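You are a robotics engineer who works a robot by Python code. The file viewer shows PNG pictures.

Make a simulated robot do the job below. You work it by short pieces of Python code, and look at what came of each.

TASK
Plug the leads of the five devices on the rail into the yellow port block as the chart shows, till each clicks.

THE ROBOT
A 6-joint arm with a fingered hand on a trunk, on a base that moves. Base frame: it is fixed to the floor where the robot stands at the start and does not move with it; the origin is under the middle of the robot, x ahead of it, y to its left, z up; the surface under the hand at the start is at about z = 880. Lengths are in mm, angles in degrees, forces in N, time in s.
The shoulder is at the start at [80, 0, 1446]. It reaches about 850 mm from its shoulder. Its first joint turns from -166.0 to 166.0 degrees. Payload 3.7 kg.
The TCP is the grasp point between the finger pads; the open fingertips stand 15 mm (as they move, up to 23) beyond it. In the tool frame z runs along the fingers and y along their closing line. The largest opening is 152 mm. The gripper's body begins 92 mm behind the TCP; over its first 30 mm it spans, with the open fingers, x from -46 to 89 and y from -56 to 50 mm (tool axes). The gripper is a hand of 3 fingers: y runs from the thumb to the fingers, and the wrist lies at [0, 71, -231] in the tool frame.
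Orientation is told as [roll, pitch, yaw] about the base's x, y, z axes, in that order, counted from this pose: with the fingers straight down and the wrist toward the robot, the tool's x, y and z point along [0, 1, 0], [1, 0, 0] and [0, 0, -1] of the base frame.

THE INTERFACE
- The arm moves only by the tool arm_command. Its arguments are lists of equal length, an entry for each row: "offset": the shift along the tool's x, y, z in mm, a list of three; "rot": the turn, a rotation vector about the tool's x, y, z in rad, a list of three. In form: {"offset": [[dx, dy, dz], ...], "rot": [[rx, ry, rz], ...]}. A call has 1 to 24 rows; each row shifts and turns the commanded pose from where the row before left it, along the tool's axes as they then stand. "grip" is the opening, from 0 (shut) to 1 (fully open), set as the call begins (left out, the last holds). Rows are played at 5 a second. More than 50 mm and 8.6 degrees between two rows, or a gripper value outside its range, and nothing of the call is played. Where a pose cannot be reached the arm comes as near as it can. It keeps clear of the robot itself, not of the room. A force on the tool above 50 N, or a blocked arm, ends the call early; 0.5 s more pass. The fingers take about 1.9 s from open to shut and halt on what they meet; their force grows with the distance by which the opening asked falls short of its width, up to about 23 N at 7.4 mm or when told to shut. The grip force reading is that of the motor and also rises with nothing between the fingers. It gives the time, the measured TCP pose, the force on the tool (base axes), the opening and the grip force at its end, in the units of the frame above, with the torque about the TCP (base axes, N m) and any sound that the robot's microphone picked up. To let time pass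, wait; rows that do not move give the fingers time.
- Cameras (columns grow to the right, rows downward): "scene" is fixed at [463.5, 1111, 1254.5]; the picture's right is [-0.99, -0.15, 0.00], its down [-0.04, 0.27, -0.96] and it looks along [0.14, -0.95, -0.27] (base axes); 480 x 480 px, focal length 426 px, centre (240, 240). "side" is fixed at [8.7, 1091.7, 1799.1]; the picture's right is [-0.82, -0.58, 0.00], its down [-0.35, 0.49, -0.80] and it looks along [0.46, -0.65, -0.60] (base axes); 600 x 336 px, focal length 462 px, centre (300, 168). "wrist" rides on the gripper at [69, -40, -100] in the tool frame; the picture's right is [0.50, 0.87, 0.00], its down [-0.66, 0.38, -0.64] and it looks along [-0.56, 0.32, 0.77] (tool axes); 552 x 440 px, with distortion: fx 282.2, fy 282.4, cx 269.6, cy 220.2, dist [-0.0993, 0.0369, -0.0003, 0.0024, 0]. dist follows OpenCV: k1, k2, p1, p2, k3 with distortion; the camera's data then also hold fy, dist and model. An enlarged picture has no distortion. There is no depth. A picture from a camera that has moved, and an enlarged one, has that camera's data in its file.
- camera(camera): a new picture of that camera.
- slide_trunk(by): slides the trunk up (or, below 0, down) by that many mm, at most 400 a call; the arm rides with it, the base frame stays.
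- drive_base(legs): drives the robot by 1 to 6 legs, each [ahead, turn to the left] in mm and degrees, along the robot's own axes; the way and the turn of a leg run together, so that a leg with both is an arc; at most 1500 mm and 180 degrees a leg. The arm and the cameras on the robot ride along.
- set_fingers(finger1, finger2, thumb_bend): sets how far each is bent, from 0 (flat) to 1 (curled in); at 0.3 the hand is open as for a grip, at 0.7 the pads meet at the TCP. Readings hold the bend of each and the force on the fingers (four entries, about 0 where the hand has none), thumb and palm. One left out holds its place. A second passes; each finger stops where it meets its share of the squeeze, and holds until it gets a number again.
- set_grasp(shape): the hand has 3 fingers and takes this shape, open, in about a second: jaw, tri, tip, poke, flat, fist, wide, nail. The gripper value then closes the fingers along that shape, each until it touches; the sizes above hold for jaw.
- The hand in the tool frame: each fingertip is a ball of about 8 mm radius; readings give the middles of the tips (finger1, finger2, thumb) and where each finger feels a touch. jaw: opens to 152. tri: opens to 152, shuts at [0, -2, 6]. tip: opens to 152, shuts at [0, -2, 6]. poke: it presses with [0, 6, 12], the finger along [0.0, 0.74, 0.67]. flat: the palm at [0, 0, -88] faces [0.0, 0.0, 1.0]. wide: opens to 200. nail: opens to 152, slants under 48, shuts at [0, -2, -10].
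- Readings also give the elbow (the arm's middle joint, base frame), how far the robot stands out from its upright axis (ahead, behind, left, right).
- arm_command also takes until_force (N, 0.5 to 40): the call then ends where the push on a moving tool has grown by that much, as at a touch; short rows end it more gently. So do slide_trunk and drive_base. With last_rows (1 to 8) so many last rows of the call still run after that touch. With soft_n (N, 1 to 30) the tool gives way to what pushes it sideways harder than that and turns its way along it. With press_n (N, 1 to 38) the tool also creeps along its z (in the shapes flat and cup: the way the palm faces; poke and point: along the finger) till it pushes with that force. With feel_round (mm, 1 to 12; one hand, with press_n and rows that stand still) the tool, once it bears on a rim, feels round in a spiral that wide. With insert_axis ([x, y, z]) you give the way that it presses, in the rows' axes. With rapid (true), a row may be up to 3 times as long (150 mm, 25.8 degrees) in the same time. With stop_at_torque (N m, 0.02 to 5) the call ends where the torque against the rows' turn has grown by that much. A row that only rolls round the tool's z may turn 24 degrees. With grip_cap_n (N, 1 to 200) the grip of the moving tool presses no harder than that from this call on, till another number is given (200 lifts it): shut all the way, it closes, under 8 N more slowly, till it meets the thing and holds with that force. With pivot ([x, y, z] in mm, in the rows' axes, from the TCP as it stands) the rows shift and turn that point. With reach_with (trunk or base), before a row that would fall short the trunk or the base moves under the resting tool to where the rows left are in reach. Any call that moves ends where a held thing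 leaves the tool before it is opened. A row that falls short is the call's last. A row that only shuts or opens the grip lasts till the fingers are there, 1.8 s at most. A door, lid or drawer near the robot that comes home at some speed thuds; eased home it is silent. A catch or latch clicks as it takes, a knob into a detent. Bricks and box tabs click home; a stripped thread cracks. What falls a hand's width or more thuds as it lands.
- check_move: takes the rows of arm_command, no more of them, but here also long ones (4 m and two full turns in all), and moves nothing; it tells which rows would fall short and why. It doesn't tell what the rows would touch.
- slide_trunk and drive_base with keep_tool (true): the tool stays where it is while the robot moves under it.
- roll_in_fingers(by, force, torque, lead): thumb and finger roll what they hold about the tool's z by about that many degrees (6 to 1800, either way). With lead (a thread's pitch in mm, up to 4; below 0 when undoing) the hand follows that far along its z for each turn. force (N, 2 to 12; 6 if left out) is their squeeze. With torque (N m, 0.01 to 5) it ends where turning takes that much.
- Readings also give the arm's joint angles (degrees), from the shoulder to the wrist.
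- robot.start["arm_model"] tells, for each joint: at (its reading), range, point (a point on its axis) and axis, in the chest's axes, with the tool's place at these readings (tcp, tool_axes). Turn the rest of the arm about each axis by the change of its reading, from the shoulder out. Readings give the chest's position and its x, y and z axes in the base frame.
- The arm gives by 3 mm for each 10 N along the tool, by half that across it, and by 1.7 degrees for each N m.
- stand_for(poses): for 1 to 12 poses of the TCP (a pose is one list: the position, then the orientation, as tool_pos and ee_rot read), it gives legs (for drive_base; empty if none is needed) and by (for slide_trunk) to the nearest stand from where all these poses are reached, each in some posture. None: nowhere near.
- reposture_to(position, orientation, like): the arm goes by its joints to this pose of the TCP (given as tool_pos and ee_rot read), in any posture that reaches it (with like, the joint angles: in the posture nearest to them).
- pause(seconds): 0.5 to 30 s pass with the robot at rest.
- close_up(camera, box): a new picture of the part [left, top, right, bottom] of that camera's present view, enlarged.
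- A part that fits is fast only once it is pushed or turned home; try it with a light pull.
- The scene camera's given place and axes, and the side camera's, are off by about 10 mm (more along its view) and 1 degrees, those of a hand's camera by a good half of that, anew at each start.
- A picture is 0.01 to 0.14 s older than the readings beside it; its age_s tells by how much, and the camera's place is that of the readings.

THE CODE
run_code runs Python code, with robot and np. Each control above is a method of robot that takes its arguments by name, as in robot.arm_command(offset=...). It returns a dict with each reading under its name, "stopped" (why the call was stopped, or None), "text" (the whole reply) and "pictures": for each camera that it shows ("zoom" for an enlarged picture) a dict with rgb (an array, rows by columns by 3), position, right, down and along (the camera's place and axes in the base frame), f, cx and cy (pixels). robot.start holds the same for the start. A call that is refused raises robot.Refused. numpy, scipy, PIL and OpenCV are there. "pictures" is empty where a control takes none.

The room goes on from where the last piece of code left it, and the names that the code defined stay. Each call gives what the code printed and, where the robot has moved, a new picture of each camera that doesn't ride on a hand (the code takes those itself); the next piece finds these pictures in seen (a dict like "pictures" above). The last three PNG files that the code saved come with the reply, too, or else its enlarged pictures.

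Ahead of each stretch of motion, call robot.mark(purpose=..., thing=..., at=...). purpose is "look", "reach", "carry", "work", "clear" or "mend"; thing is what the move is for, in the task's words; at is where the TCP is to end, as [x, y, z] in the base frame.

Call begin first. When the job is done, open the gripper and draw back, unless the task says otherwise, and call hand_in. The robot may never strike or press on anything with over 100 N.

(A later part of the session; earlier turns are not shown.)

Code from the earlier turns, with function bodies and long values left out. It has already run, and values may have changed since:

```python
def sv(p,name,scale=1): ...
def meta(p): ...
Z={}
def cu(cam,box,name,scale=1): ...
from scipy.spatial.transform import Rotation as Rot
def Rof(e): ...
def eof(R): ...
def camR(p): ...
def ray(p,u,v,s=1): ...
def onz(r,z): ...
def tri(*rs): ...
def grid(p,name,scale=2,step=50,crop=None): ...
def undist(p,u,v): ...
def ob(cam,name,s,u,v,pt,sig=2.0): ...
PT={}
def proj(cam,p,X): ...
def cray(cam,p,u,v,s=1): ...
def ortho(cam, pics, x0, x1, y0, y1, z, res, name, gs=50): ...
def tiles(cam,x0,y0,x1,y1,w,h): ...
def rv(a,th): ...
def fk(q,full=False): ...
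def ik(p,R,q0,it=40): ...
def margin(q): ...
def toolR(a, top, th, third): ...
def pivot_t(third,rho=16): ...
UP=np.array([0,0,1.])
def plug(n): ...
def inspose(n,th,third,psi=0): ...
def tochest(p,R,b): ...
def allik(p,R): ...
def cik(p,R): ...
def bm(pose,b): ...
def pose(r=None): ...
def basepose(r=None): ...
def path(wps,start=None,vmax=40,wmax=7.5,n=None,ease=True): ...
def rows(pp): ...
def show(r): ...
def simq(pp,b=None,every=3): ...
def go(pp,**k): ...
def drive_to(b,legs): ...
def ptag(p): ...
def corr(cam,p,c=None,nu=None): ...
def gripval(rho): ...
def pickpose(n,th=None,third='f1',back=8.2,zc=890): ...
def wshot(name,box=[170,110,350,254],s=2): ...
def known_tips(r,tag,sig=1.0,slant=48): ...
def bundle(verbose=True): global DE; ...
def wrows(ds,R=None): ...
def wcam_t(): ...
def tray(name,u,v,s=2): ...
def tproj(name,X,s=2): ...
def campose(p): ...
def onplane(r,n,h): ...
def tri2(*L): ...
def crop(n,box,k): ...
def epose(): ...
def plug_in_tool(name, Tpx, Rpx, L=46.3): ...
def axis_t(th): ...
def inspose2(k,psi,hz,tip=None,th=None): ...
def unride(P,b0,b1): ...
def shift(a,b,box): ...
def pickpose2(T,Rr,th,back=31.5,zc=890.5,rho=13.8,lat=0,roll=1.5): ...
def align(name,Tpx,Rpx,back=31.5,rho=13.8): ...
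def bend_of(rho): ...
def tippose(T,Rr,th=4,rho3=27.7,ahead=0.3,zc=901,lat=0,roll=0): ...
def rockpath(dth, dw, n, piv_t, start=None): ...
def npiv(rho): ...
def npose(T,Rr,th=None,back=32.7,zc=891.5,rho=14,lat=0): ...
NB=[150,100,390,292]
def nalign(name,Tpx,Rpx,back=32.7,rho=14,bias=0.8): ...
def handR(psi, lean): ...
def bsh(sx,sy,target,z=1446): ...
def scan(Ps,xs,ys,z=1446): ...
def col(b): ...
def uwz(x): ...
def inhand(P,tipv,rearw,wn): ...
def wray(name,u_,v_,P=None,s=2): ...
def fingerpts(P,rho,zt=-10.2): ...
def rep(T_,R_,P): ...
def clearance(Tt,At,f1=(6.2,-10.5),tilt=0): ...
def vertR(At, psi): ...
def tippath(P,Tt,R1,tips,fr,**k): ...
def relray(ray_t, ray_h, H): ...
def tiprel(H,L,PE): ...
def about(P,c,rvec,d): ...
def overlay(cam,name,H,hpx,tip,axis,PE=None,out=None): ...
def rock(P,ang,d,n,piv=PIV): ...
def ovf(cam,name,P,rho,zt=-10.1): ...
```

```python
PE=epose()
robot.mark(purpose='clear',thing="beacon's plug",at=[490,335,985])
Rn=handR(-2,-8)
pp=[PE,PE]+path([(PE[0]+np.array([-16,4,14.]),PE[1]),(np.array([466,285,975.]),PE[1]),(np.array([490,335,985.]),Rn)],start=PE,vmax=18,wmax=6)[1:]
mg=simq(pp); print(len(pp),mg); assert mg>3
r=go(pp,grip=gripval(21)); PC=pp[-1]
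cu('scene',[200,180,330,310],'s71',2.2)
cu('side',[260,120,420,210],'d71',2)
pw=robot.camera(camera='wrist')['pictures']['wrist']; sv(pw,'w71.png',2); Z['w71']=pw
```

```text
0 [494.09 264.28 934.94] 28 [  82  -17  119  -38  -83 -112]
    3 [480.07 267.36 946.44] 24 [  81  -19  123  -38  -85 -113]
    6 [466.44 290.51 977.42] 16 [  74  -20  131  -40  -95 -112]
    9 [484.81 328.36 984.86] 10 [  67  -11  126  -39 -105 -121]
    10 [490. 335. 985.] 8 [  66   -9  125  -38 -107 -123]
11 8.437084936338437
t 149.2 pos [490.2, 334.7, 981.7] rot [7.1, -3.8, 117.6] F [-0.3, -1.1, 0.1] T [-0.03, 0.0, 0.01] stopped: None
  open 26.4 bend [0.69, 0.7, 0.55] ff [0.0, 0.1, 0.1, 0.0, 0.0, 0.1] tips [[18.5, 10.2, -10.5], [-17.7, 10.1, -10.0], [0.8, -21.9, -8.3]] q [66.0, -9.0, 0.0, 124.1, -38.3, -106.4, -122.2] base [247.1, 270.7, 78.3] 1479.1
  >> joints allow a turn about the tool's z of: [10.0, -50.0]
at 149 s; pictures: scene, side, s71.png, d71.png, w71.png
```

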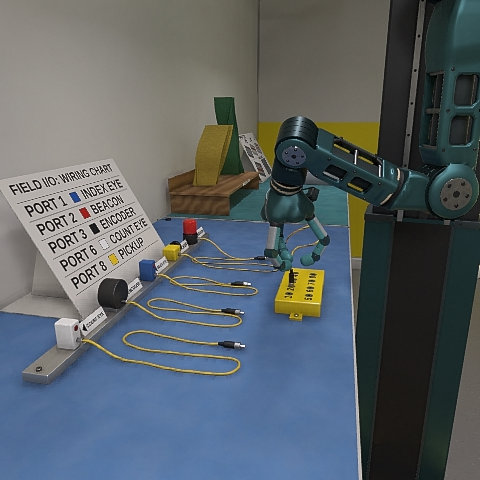

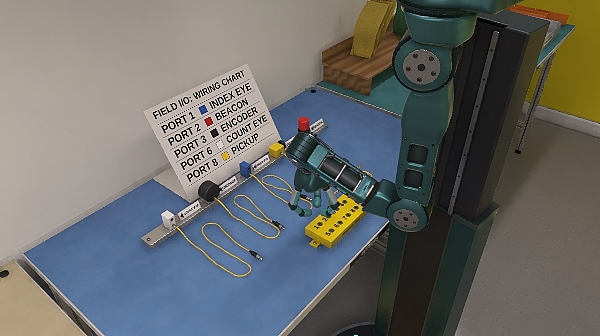

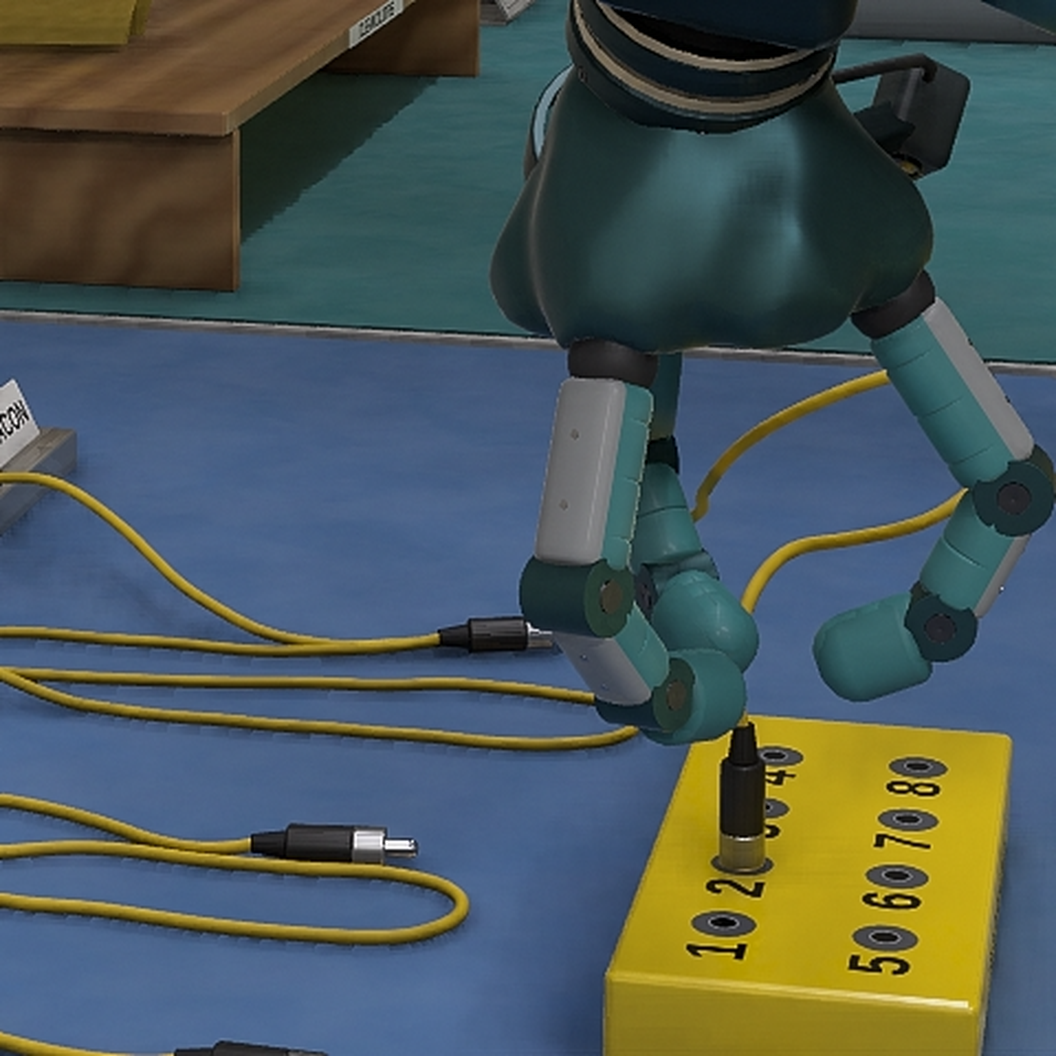

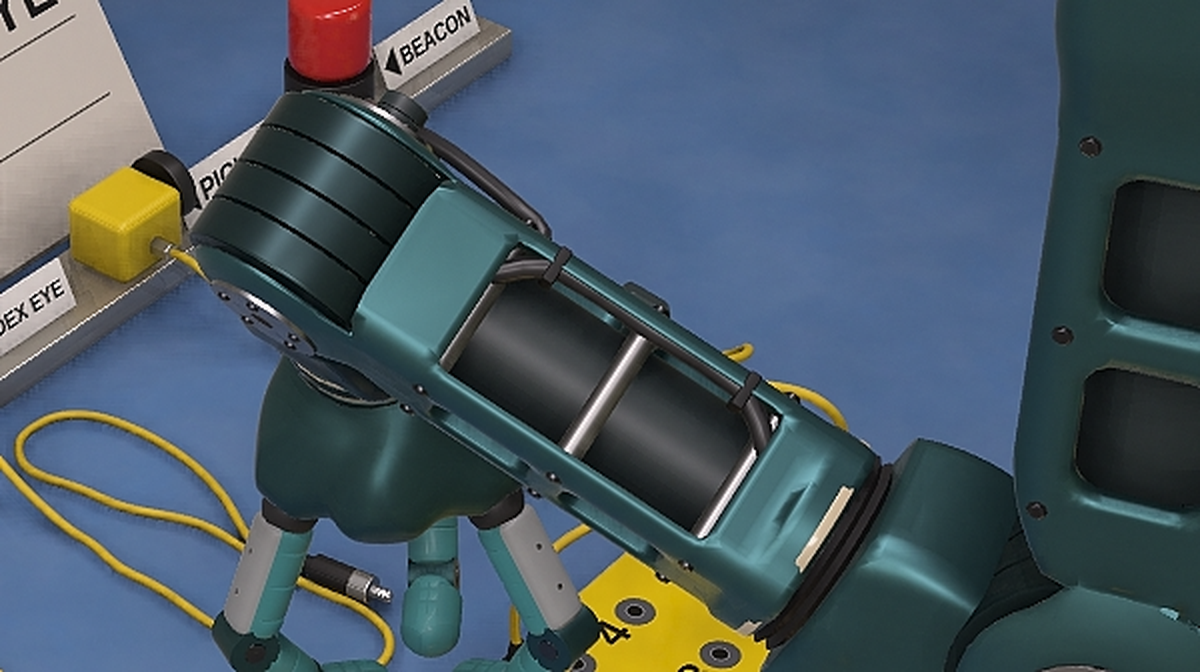

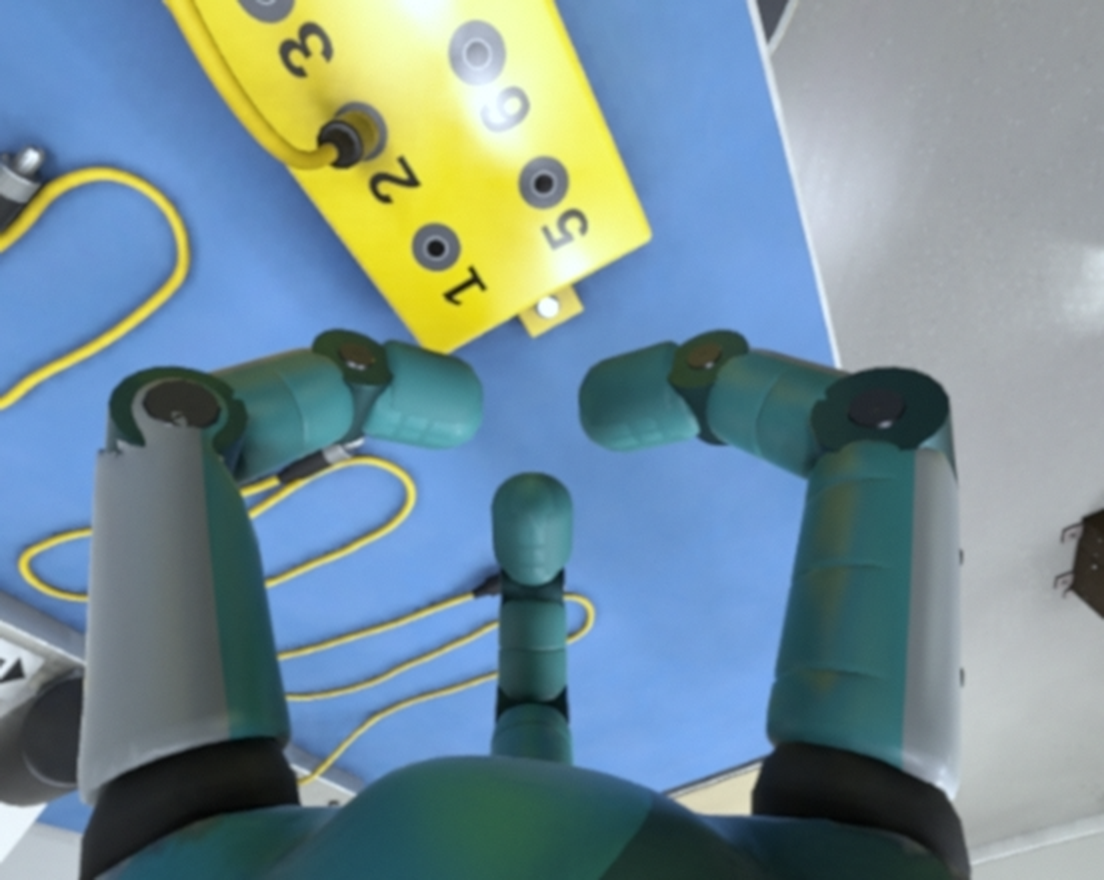

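```python
Tb=onz(cray('scene',Z['s71'],416,848,2.2),886.8); Rb=onz(cray('scene',Z['s71'],252,845,2.2),886.8)
print(Tb,Rb,PT['bluT'],PT['bluR'])
PG=npose(PT['bluT'],PT['bluR'],th=31,back=33.3,zc=896.2)
print(PG[0],eof(PG[1]),bm(PG,basepose()))
PE=epose()
def slerpR(Ra,Rb_,f): return Rot.from_rotvec(Rot.from_matrix(Rb_@Ra.T).as_rotvec()*f).as_matrix()@Ra
pp=path([(np.array([570,318,955.]),slerpR(PE[1],PG[1],0.45)),(PG[0]+np.array([0,20,24.]),PG[1]),(PG[0]+13*UP,PG[1])],start=PE,vmax=25,wmax=6)
mg=simq(pp); print(len(pp),mg); assert mg>3
robot.mark(purpose='reach',thing="index eye's plug",at=PG[0].round(0).tolist())
r=go(pp,grip=gripval(18.6)); PC=pp[-1]
wshot('w72z',NB)
cu('scene',[205,245,265,305],'s72',2.2)
cu('side',[270,160,330,194],'d72',2)
```

```text
[588.8 208.1 886.8] [634.68 212.61 886.8 ] [588.23 208.22 886.5 ] [634.96 212.34 886.82]
[610.19 210.16 891.06] [ 27.49 -14.92 121.36] (np.float64(34.98852019699308), array([  87.31,   26.81,   52.38,  -35.29,  -80.01, -136.99]))
    0 [490.12 334.64 981.81] 9 [  66   -9  124  -38 -106 -122]
    3 [538.84 329.16 968.39] 10 [  70    1  110  -37 -105 -127]
    6 [581.47 307.73 947.79] 15 [  74   12   91  -35 -100 -132]
    9 [607.55 251.17 924.48] 24 [  82   23   67  -35  -91 -138]
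    12 [610.19 210.16 904.06] 32 [  87   26   57  -35  -83 -139]
13 8.864924291722701
t 152.1 pos [612.2, 210.8, 904.7] rot [27.5, -15.4, 121.6] F [-0.4, -0.3, -0.4] T [0.01, -0.02, -0.03] stopped: None
  open 20.3 bend [0.71, 0.71, 0.56] ff [0.0, 0.0, 0.0, 0.1, 0.0, 0.0] tips [[15.9, 8.6, -10.2], [-16.3, 9.0, -10.2], [0.1, -19.2, -10.0]] q [87.3, 26.5, 0.0, 56.3, -34.6, -83.0, -139.5] base [247.1, 270.7, 78.3] 1477.8
  >> joints allow a turn about the tool's z of: [30.0, -30.0]
at 152 s; pictures: scene, side, w72z.png, s72.png, d72.png
```

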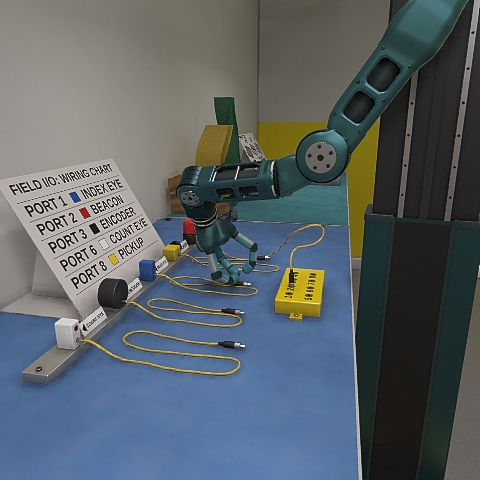

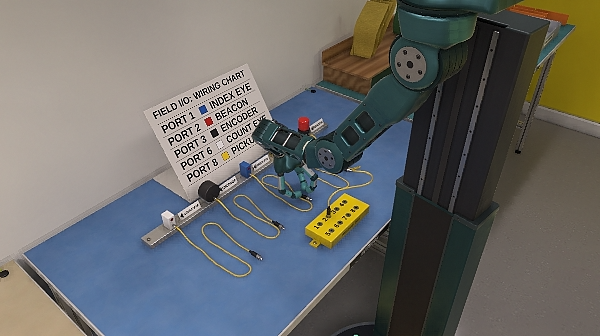

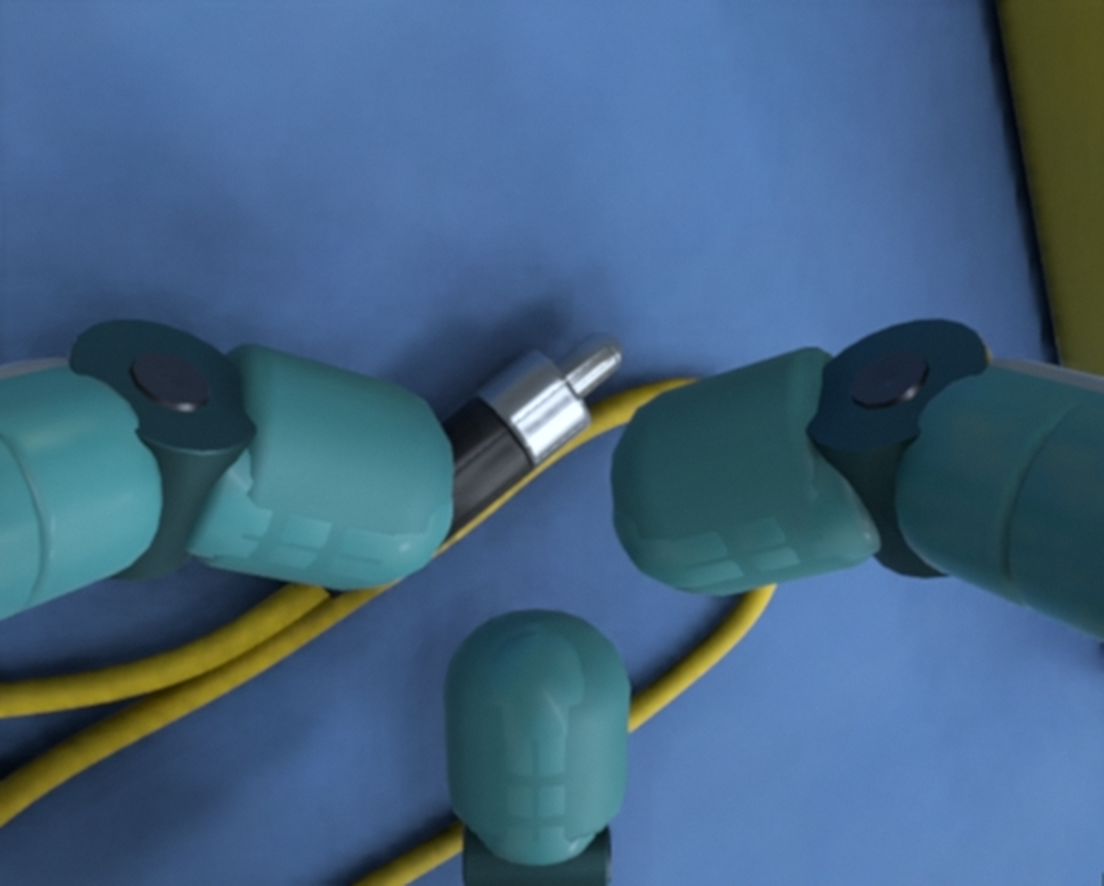

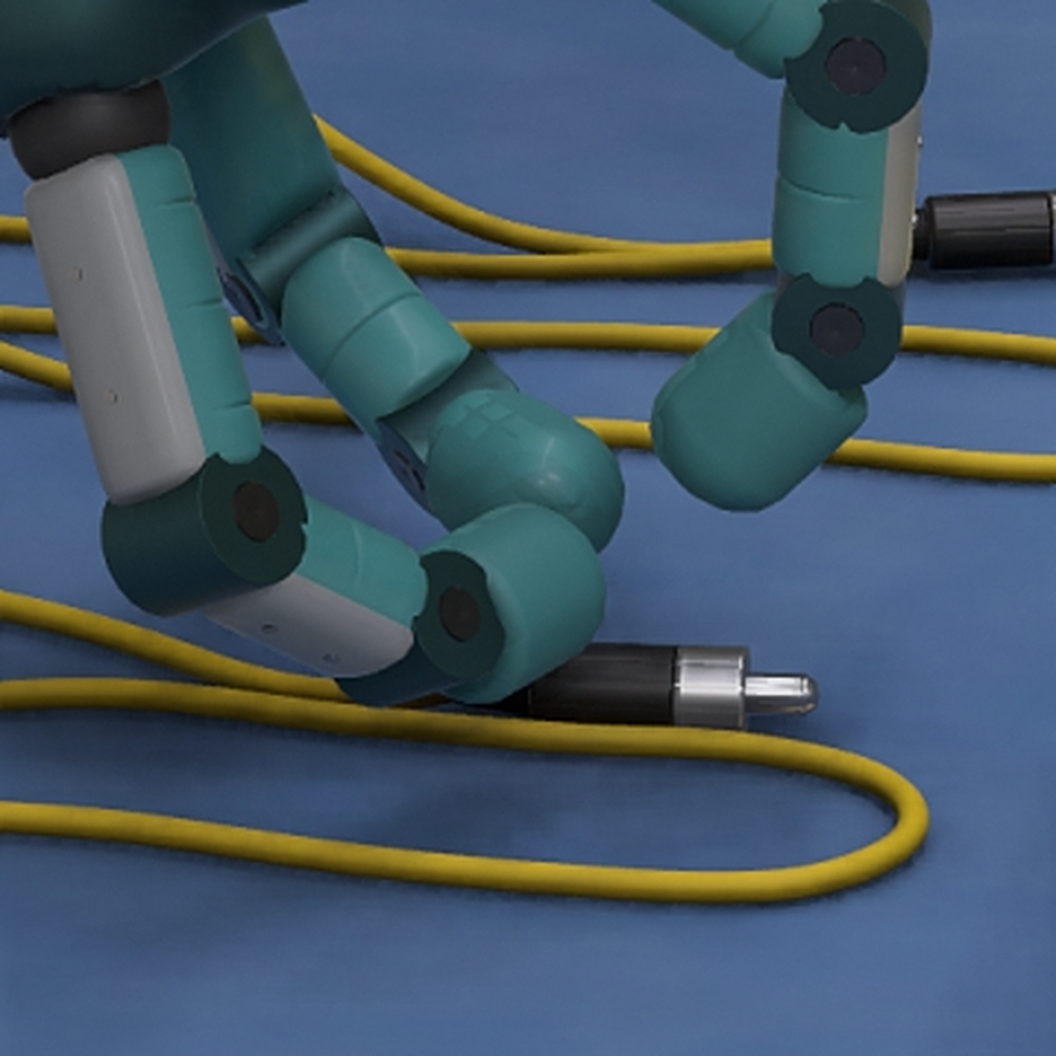

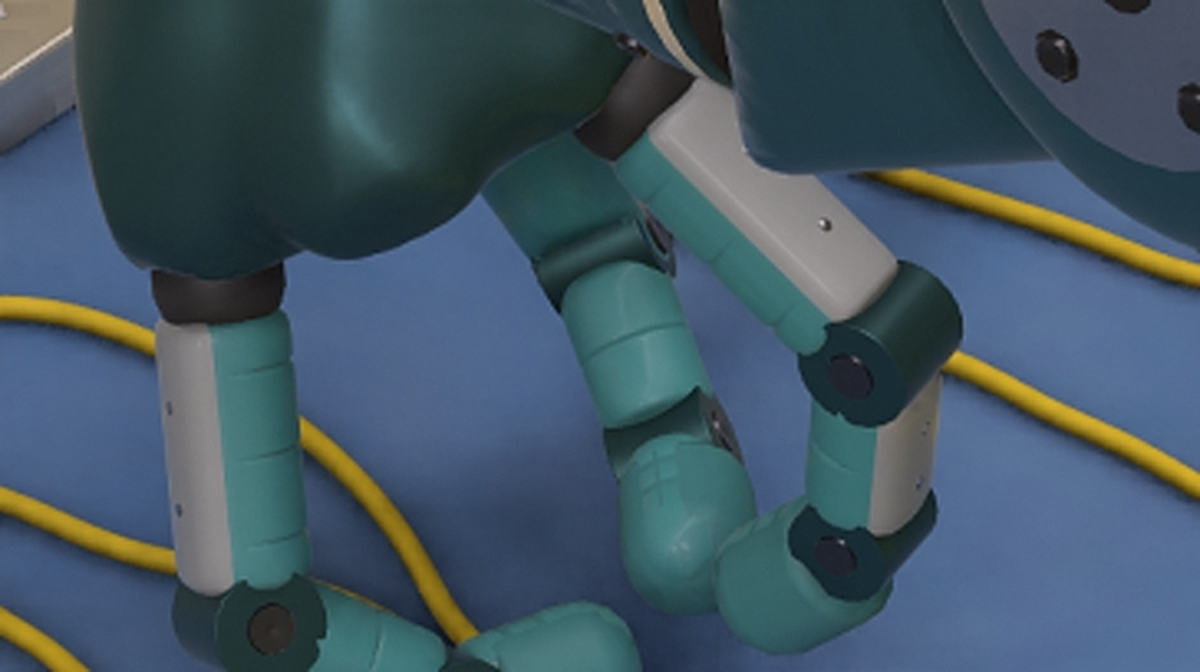

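```python
PE=epose(); print(PE[0],eof(PE[1]))
Tw=onz(wray('w72z',618,349,PE),886.8); Jw=onz(wray('w72z',497,432,PE),886.8); print(Tw,Jw,PT['bluT'])
BIAS=-1.2*np.array([0.5,0.866,0])   # the wrist view puts things 1.2 mm too far left, in tool axes
Tw2=Tw-PE[1]@BIAS; Tw2[2]=886.8; print(Tw2)
a_=PT['bluT']-PT['bluR']; a_[2]=0; a_/=np.linalg.norm(a_)
PG=npose(Tw2,Tw2-47*a_,th=31,back=33.3,zc=896.8); print(PG[0])
```

```text
[612.08 210.97 904.95] [ 27.46 -15.4  121.6 ]
[589.48 209.05 886.8 ] [607.97 208.41 886.8 ] [588.23 208.22 886.5 ]
[588.54 209.57 886.8 ]
[610.5  211.5  891.66]
at 152 s; pictures: none, as the robot has not moved
```

```python
tg=(PG[0],PG[1])
pp=path([tg],start=PE,n=5)
r=go(pp)
if r['stopped'] is None and abs(r['wrist_force'][2])<2.5:
    sd=np.cross(a_,UP); sd*=-np.sign(sd[1])
    robot.mark(purpose='carry',thing="index eye's plug",at=(tg[0]+36*sd).round(0).tolist())
    r=show(robot.arm_command(**wrows([sd*x for x in (0,2,5,7,8,7,5,2)]),grip=gripval(14.6),grip_cap_n=10))
wshot('w73z',NB)
cu('scene',[205,245,265,305],'s73',2.2)
cu('side',[270,160,330,194],'d73',2)
```

```text
t 153.6 pos [610.2, 211.0, 891.8] rot [27.2, -14.7, 121.2] F [0.1, 0.4, 1.5] T [-0.05, 0.02, -0.01] stopped: None
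  open 20.3 bend [0.71, 0.71, 0.56] ff [0.0, 0.0, 0.0, 0.1, 0.1, 0.0] tips [[15.9, 8.6, -10.2], [-16.3, 9.0, -10.2], [0.1, -19.2, -10.0]] q [87.2, 26.5, 0.0, 53.2, -35.3, -80.3, -136.8] base [247.1, 270.7, 78.3] 1477.8
  >> joints allow a turn about the tool's z of: [30.0, -30.0]
t 156.1 pos [615.2, 175.3, 894.0] rot [27.1, -14.6, 121.4] F [0.2, -0.6, 11.0] T [0.19, -0.1, 0.0] stopped: None
  open 12.2 bend [0.72, 0.73, 0.59] ff [0.1, 9.8, 0.0, 0.0, 0.1, 0.1] tips [[12.8, 7.3, -10.3], [-12.8, 6.9, -11.1], [0.5, -15.2, -10.0]] q [91.8, 29.3, 0.0, 49.0, -35.4, -76.4, -139.9] base [247.1, 270.7, 78.3] 1478.3
  >> touch: [-, [-20.3, 9.6, -5.7], -]
  >> joints allow a turn about the tool's z of: [20.0, -20.0]
at 156 s; pictures: scene, side, w73z.png, s73.png, d73.png
```

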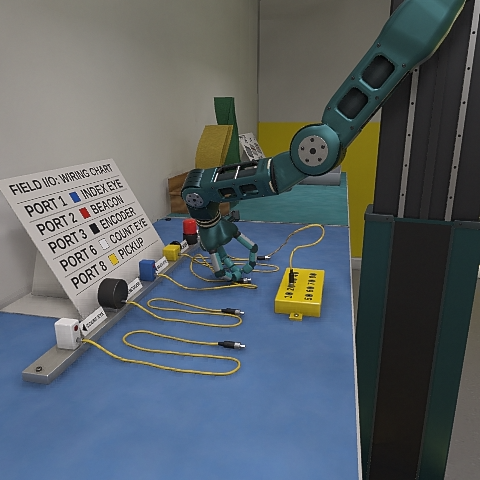

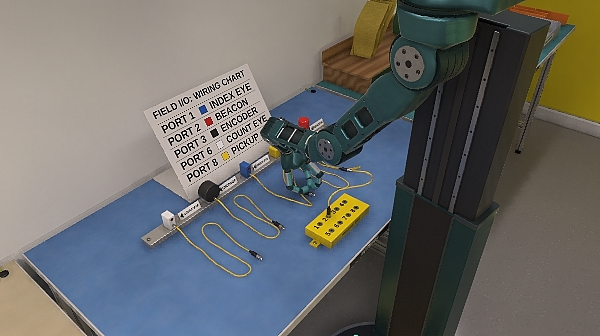

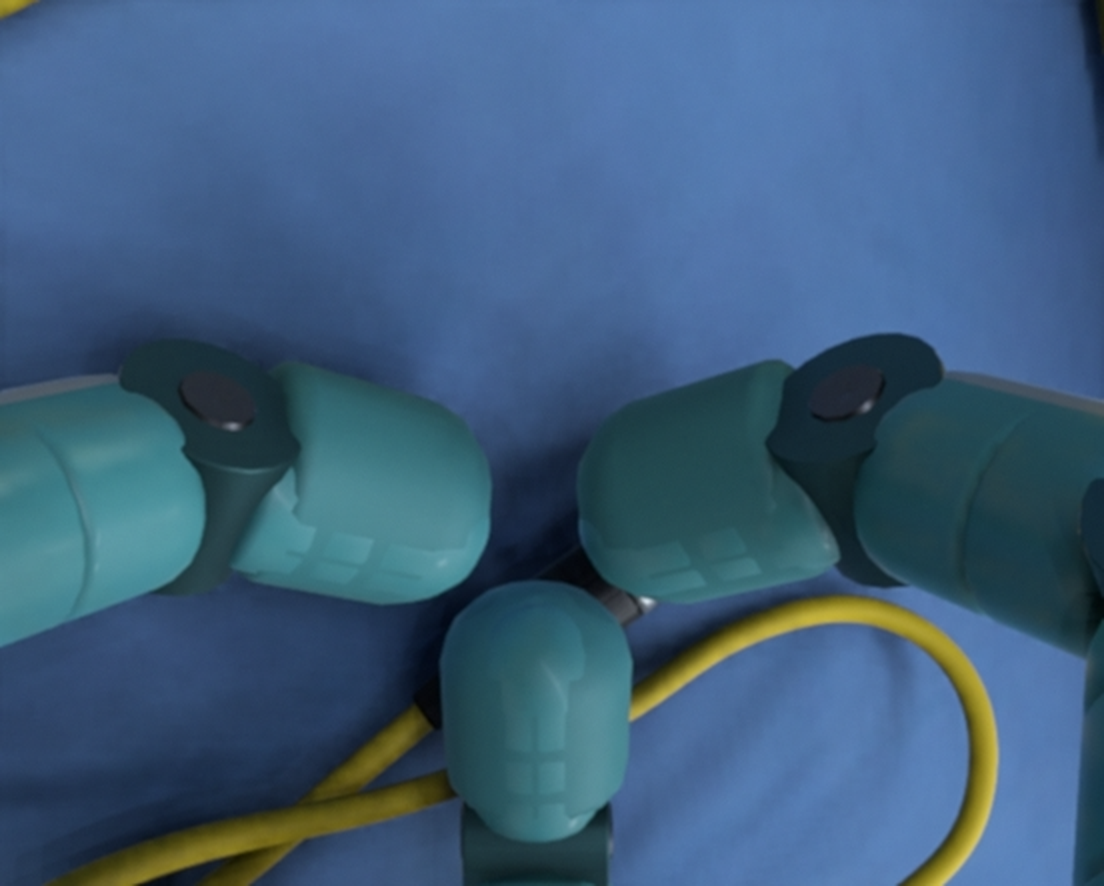

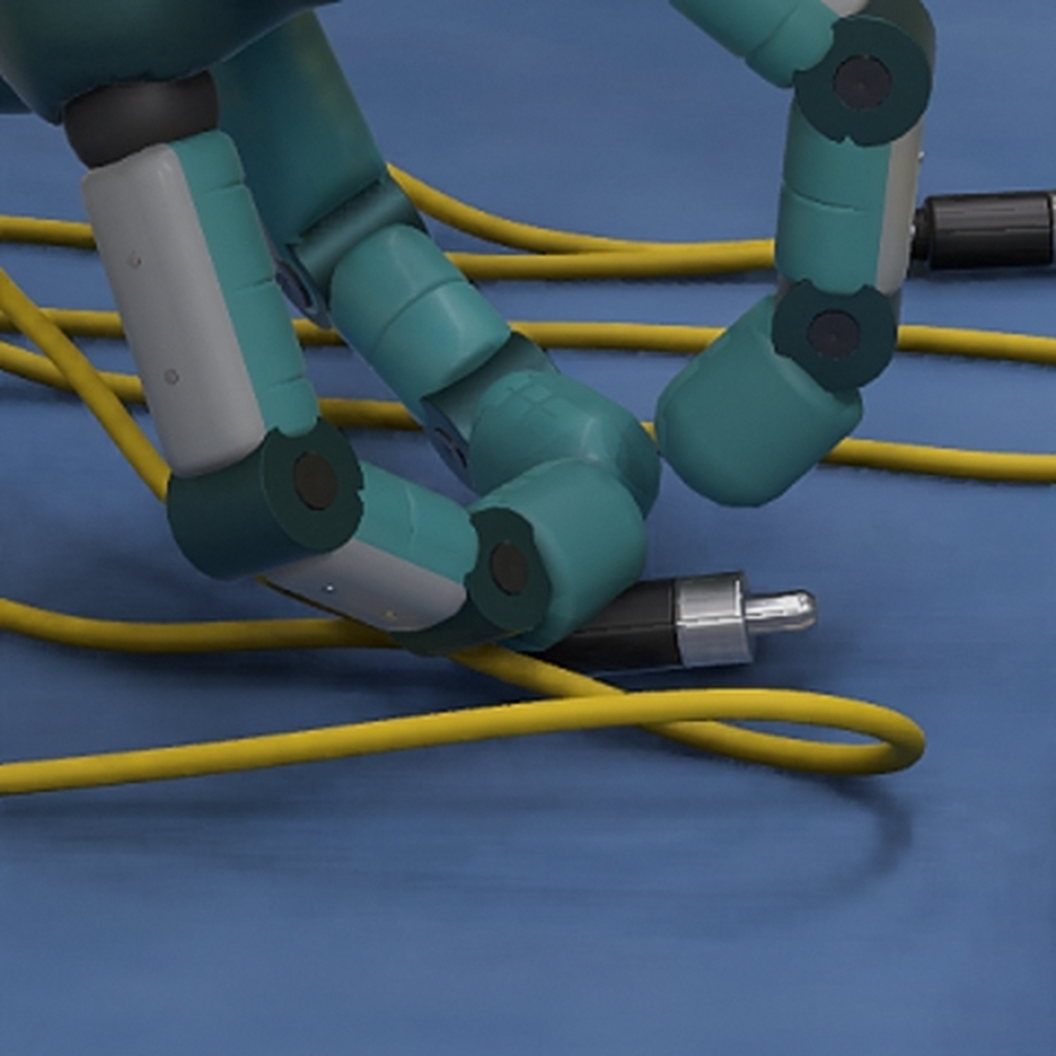

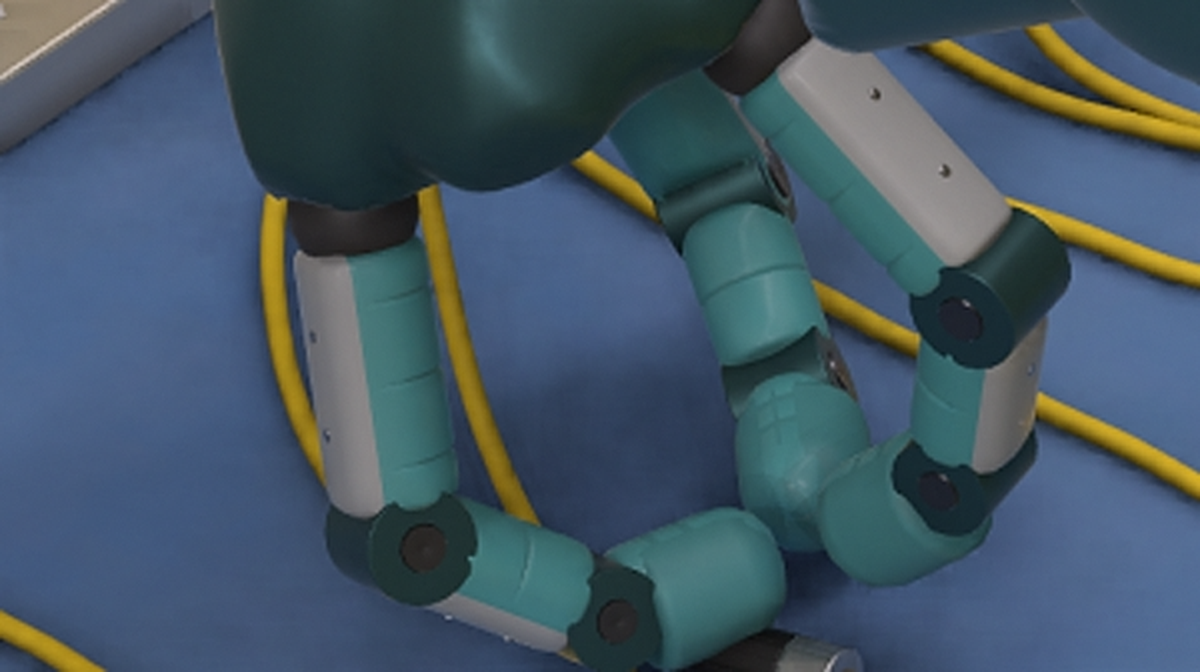

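```python
robot.mark(purpose='mend',thing="index eye's plug",at=[615,175,910])
r=show(robot.arm_command(**wrows([[0,0,3],[0,0,6],[0,0,6],[0,0,3]]),grip=gripval(18.6)))
wshot('w74z',[130,110,410,334])
cu('scene',[175,235,275,335],'s74',2.2)
cu('side',[245,150,345,206],'d74',2)
```

```text
t 157.3 pos [612.8, 175.5, 909.1] rot [27.4, -14.8, 121.4] F [-0.5, 0.5, 0.3] T [0.0, 0.01, 0.02] stopped: None
  open 22.1 bend [0.7, 0.69, 0.57] ff [0.0, 0.0, 0.0, 0.0, 0.0, 0.0] tips [[15.9, 8.8, -8.7], [-18.1, 10.3, -9.3], [0.4, -19.0, -9.9]] q [91.7, 27.8, 0.0, 54.9, -35.1, -80.2, -142.5] base [247.1, 270.7, 78.3] 1478.1
  >> joints allow a turn about the tool's z of: [30.0, -20.0]
at 158 s; pictures: scene, side, w74z.png, s74.png, d74.png
```

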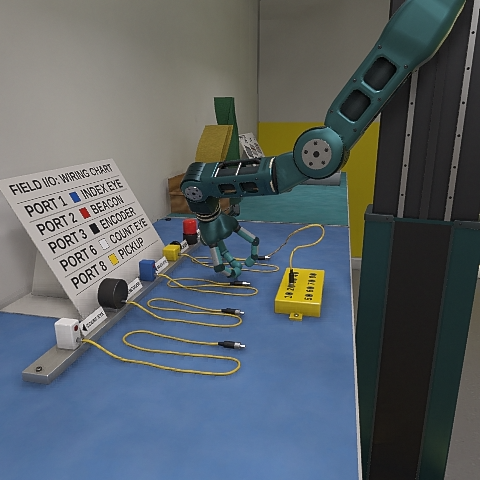

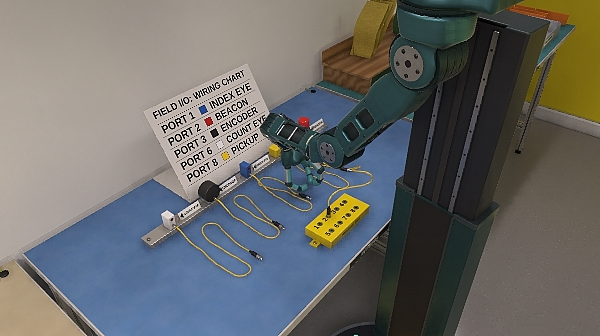

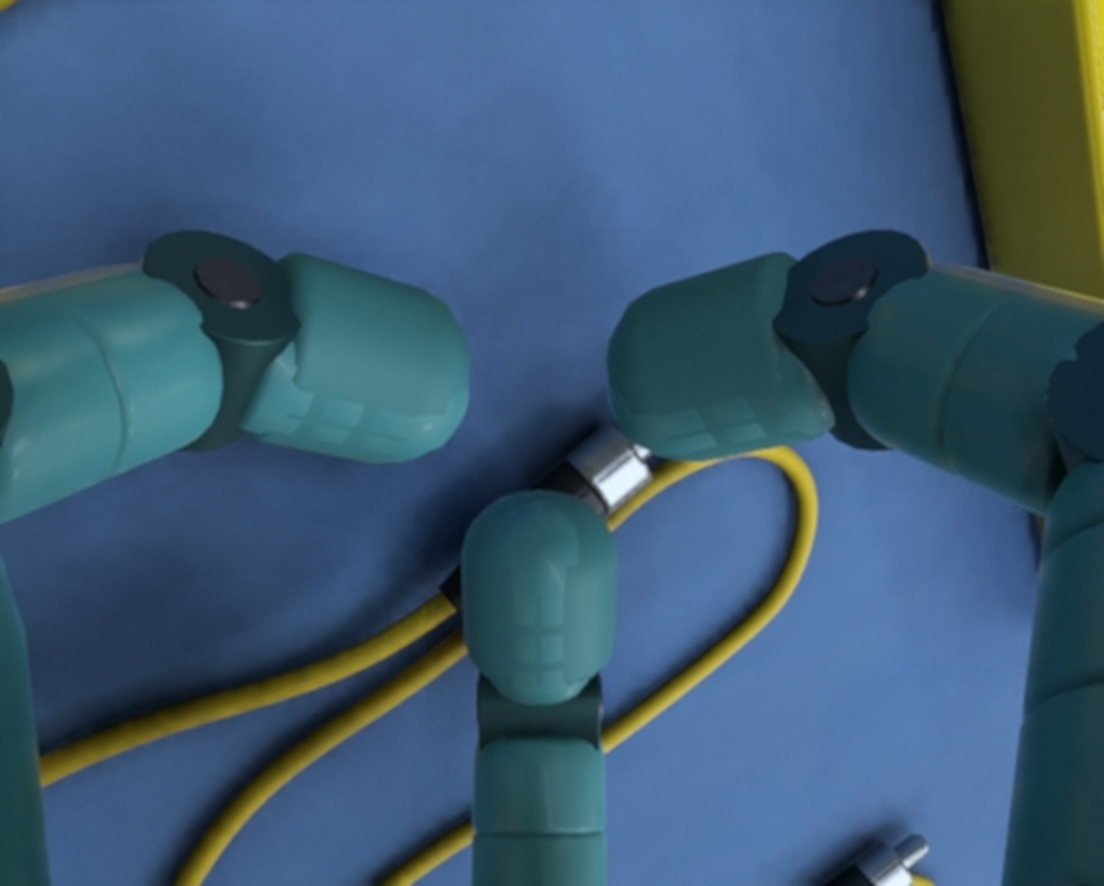

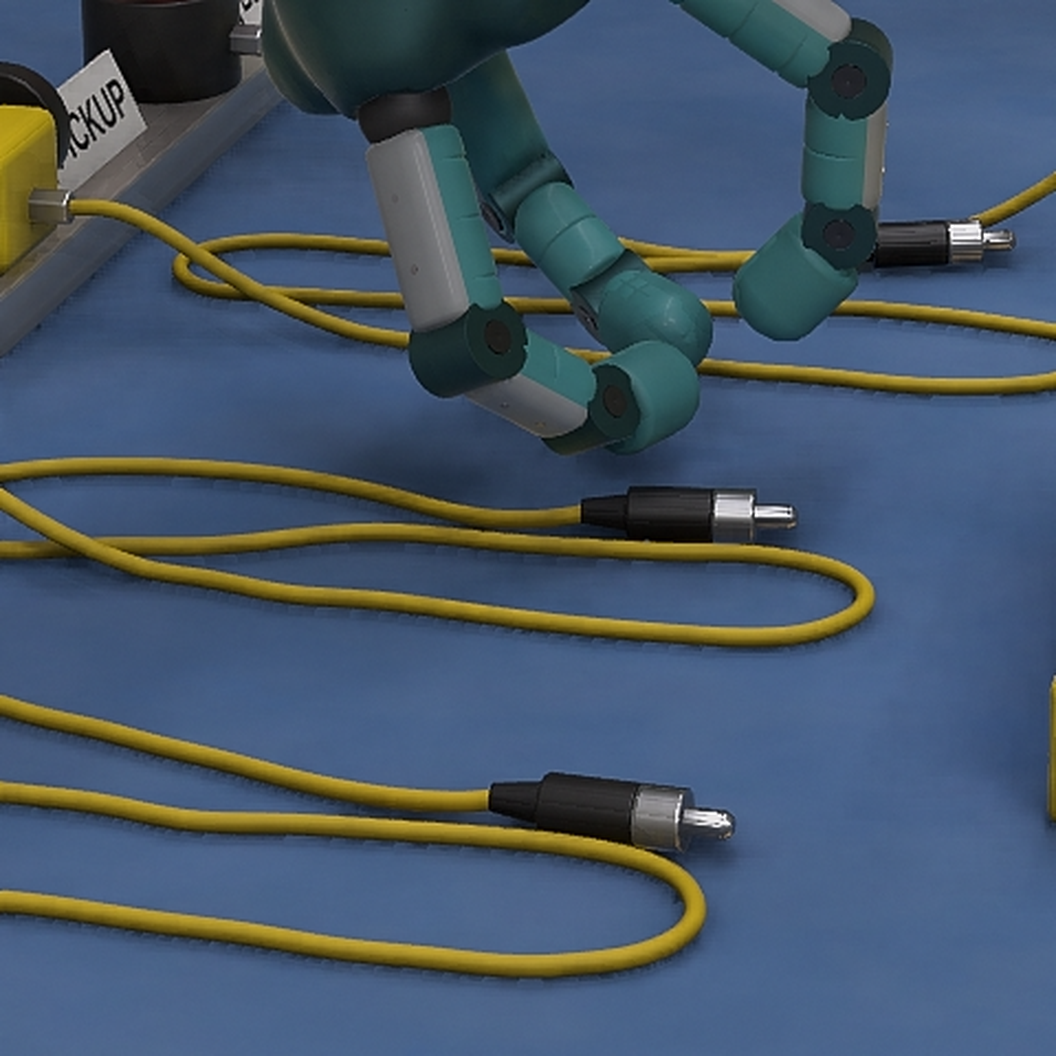

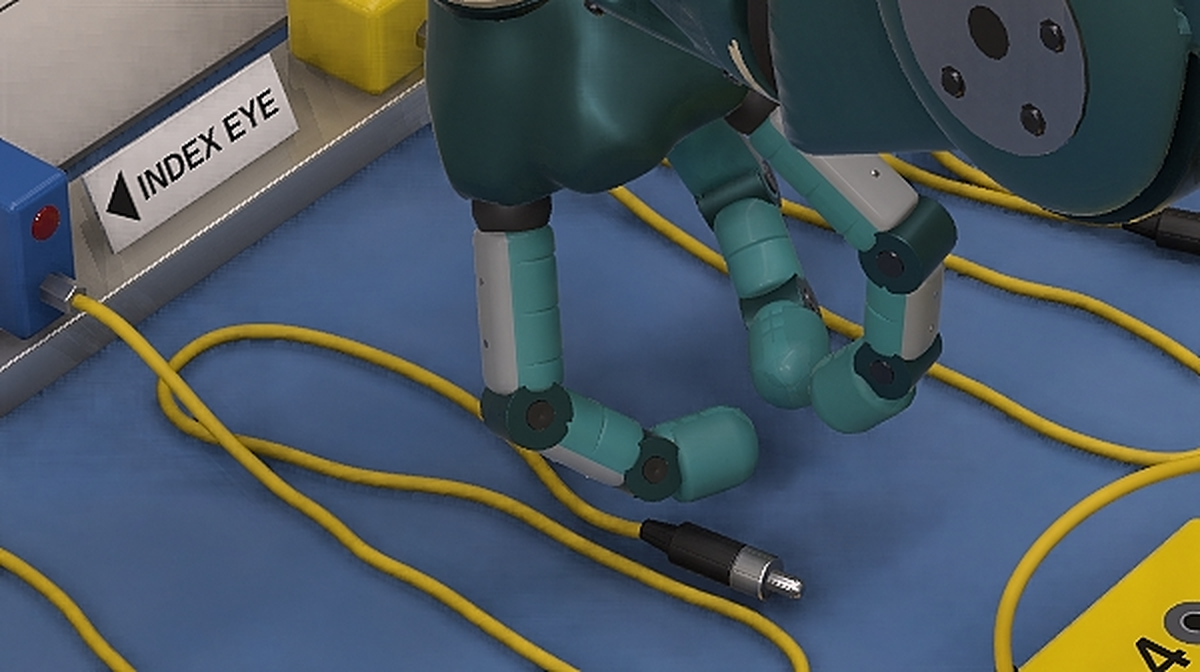

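```python
PE=epose(); print(PE[0])
cu('side',[290,185,320,202],'d74b',2); cu('scene',[222,268,258,304],'s74b',2.2)
print(tri2(('scene','s74',797,516,2.2),('side','d74',800,590,2)),tri2(('scene','s74',582,513,2.2),('side','d74',645,530,2)))
print(onz(cray('side',Z['d74'],800,590,2),886.8),onz(cray('side',Z['d74'],645,530,2),886.8))
print('lead',[onz(cray('side',Z['d74'],*x,2),883.2).round(1)[:2] for x in [(560,535),(620,566),(680,592),(740,611)]])
```

```text
[612.92 175.56 909.48]
(array([590.59, 207.07, 887.56]), [np.float64(0.05326821861710049), np.float64(0.053268218617289226)]) (array([637.23, 208.9 , 886.03]), [np.float64(0.31847922924874017), np.float64(0.3184792292488317)])
[591.01 206.37 886.8 ] [636.33 209.87 886.8 ]
lead [array([655.4, 220.6]), array([635.8, 221.6]), array([617.6, 221.1]), array([601.1, 218.3])]
at 158 s; pictures: d74b.png, s74b.png
```

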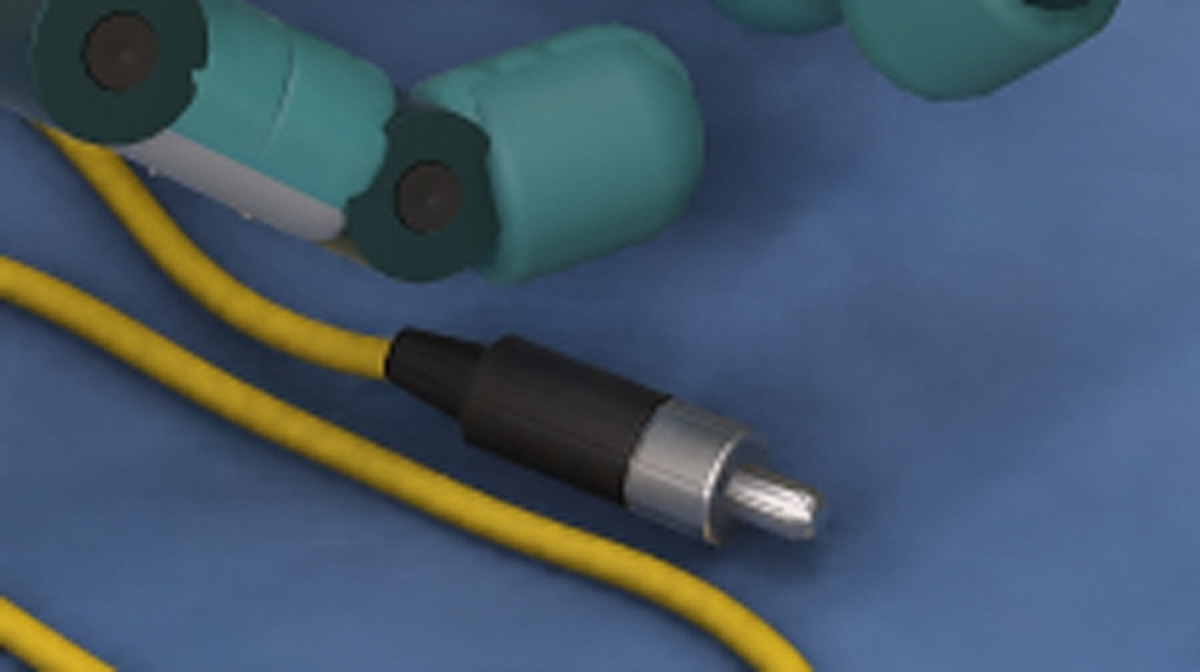

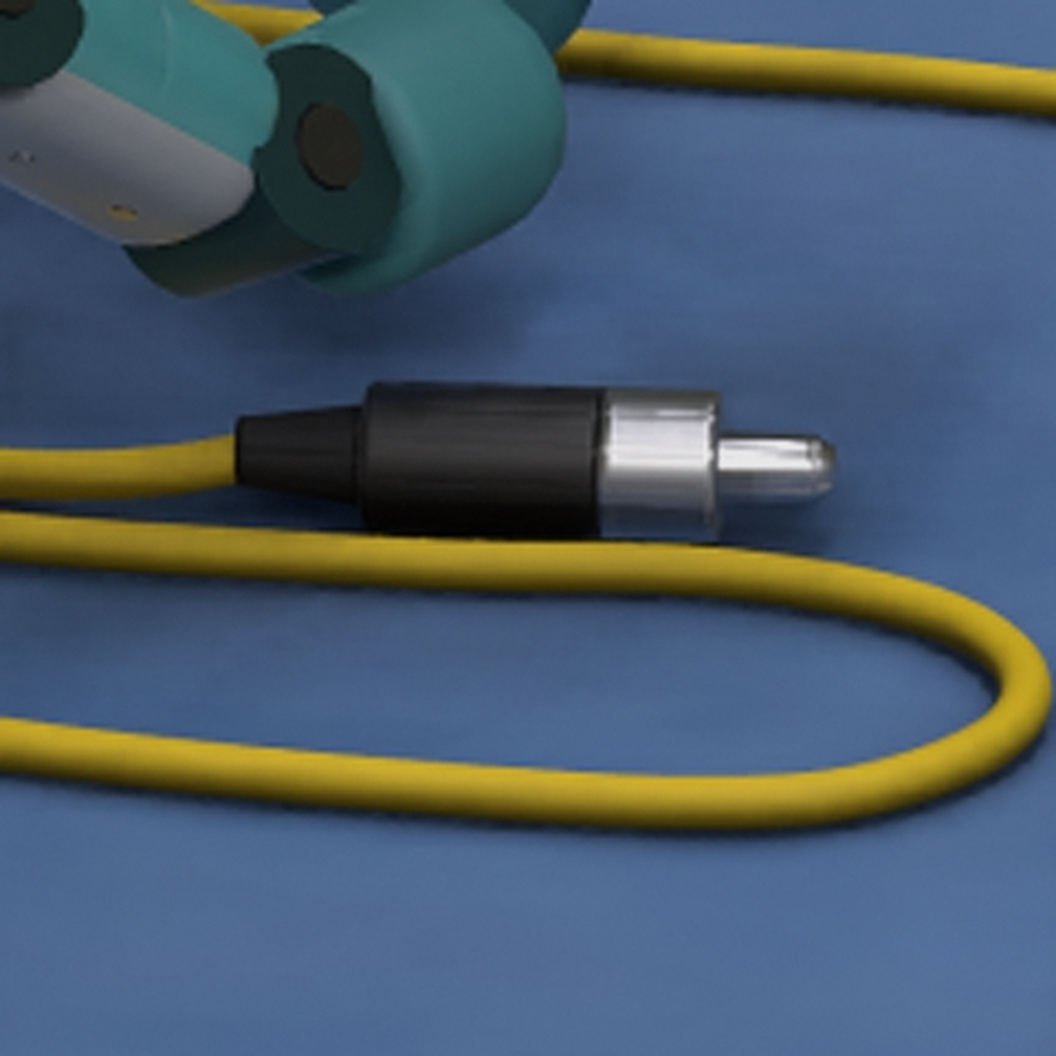

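```python
Tb=np.array([590.6,207.0,886.8]); Rb=np.array([637.1,210.3,886.8])
PG=npose(Tb,Rb,th=31,back=33.0,zc=892.2,lat=-1.0); print(PG[0])
pp=path([(PG[0]+np.array([0,-3,17.]),PG[1]),(PG[0]+8*UP,PG[1]),(PG[0],PG[1])],start=PE,vmax=7,wmax=6)
print(len(pp))
robot.mark(purpose='reach',thing="index eye's plug",at=PG[0].round(0).tolist())
r=go(pp+[pp[-1]]*2); PC=pp[-1]
wshot('w75z',NB)
cu('scene',[215,260,260,305],'s75',2.2)
cu('side',[280,175,325,200],'d75',2)
```

```text
[612.36 207.54 887.06]
11
t 160.1 pos [612.7, 208.5, 885.4] rot [27.3, -14.8, 120.6] F [-1.1, 2.7, 3.2] T [0.03, 0.0, 0.04] stopped: None
  open 21.9 bend [0.7, 0.71, 0.57] ff [0.0, 0.0, 0.0, 0.0, 0.0, 0.1] tips [[15.9, 8.8, -8.7], [-16.3, 9.1, -9.7], [0.4, -19.0, -9.9]] q [87.7, 28.3, 0.0, 48.9, -35.6, -78.6, -135.3] base [247.1, 270.7, 78.3] 1477.5
  >> mean force: [-1.71, 1.46, 2.02]
  >> joints allow a turn about the tool's z of: [20.0, -30.0]
at 160 s; pictures: scene, side, w75z.png, s75.png, d75.png
```

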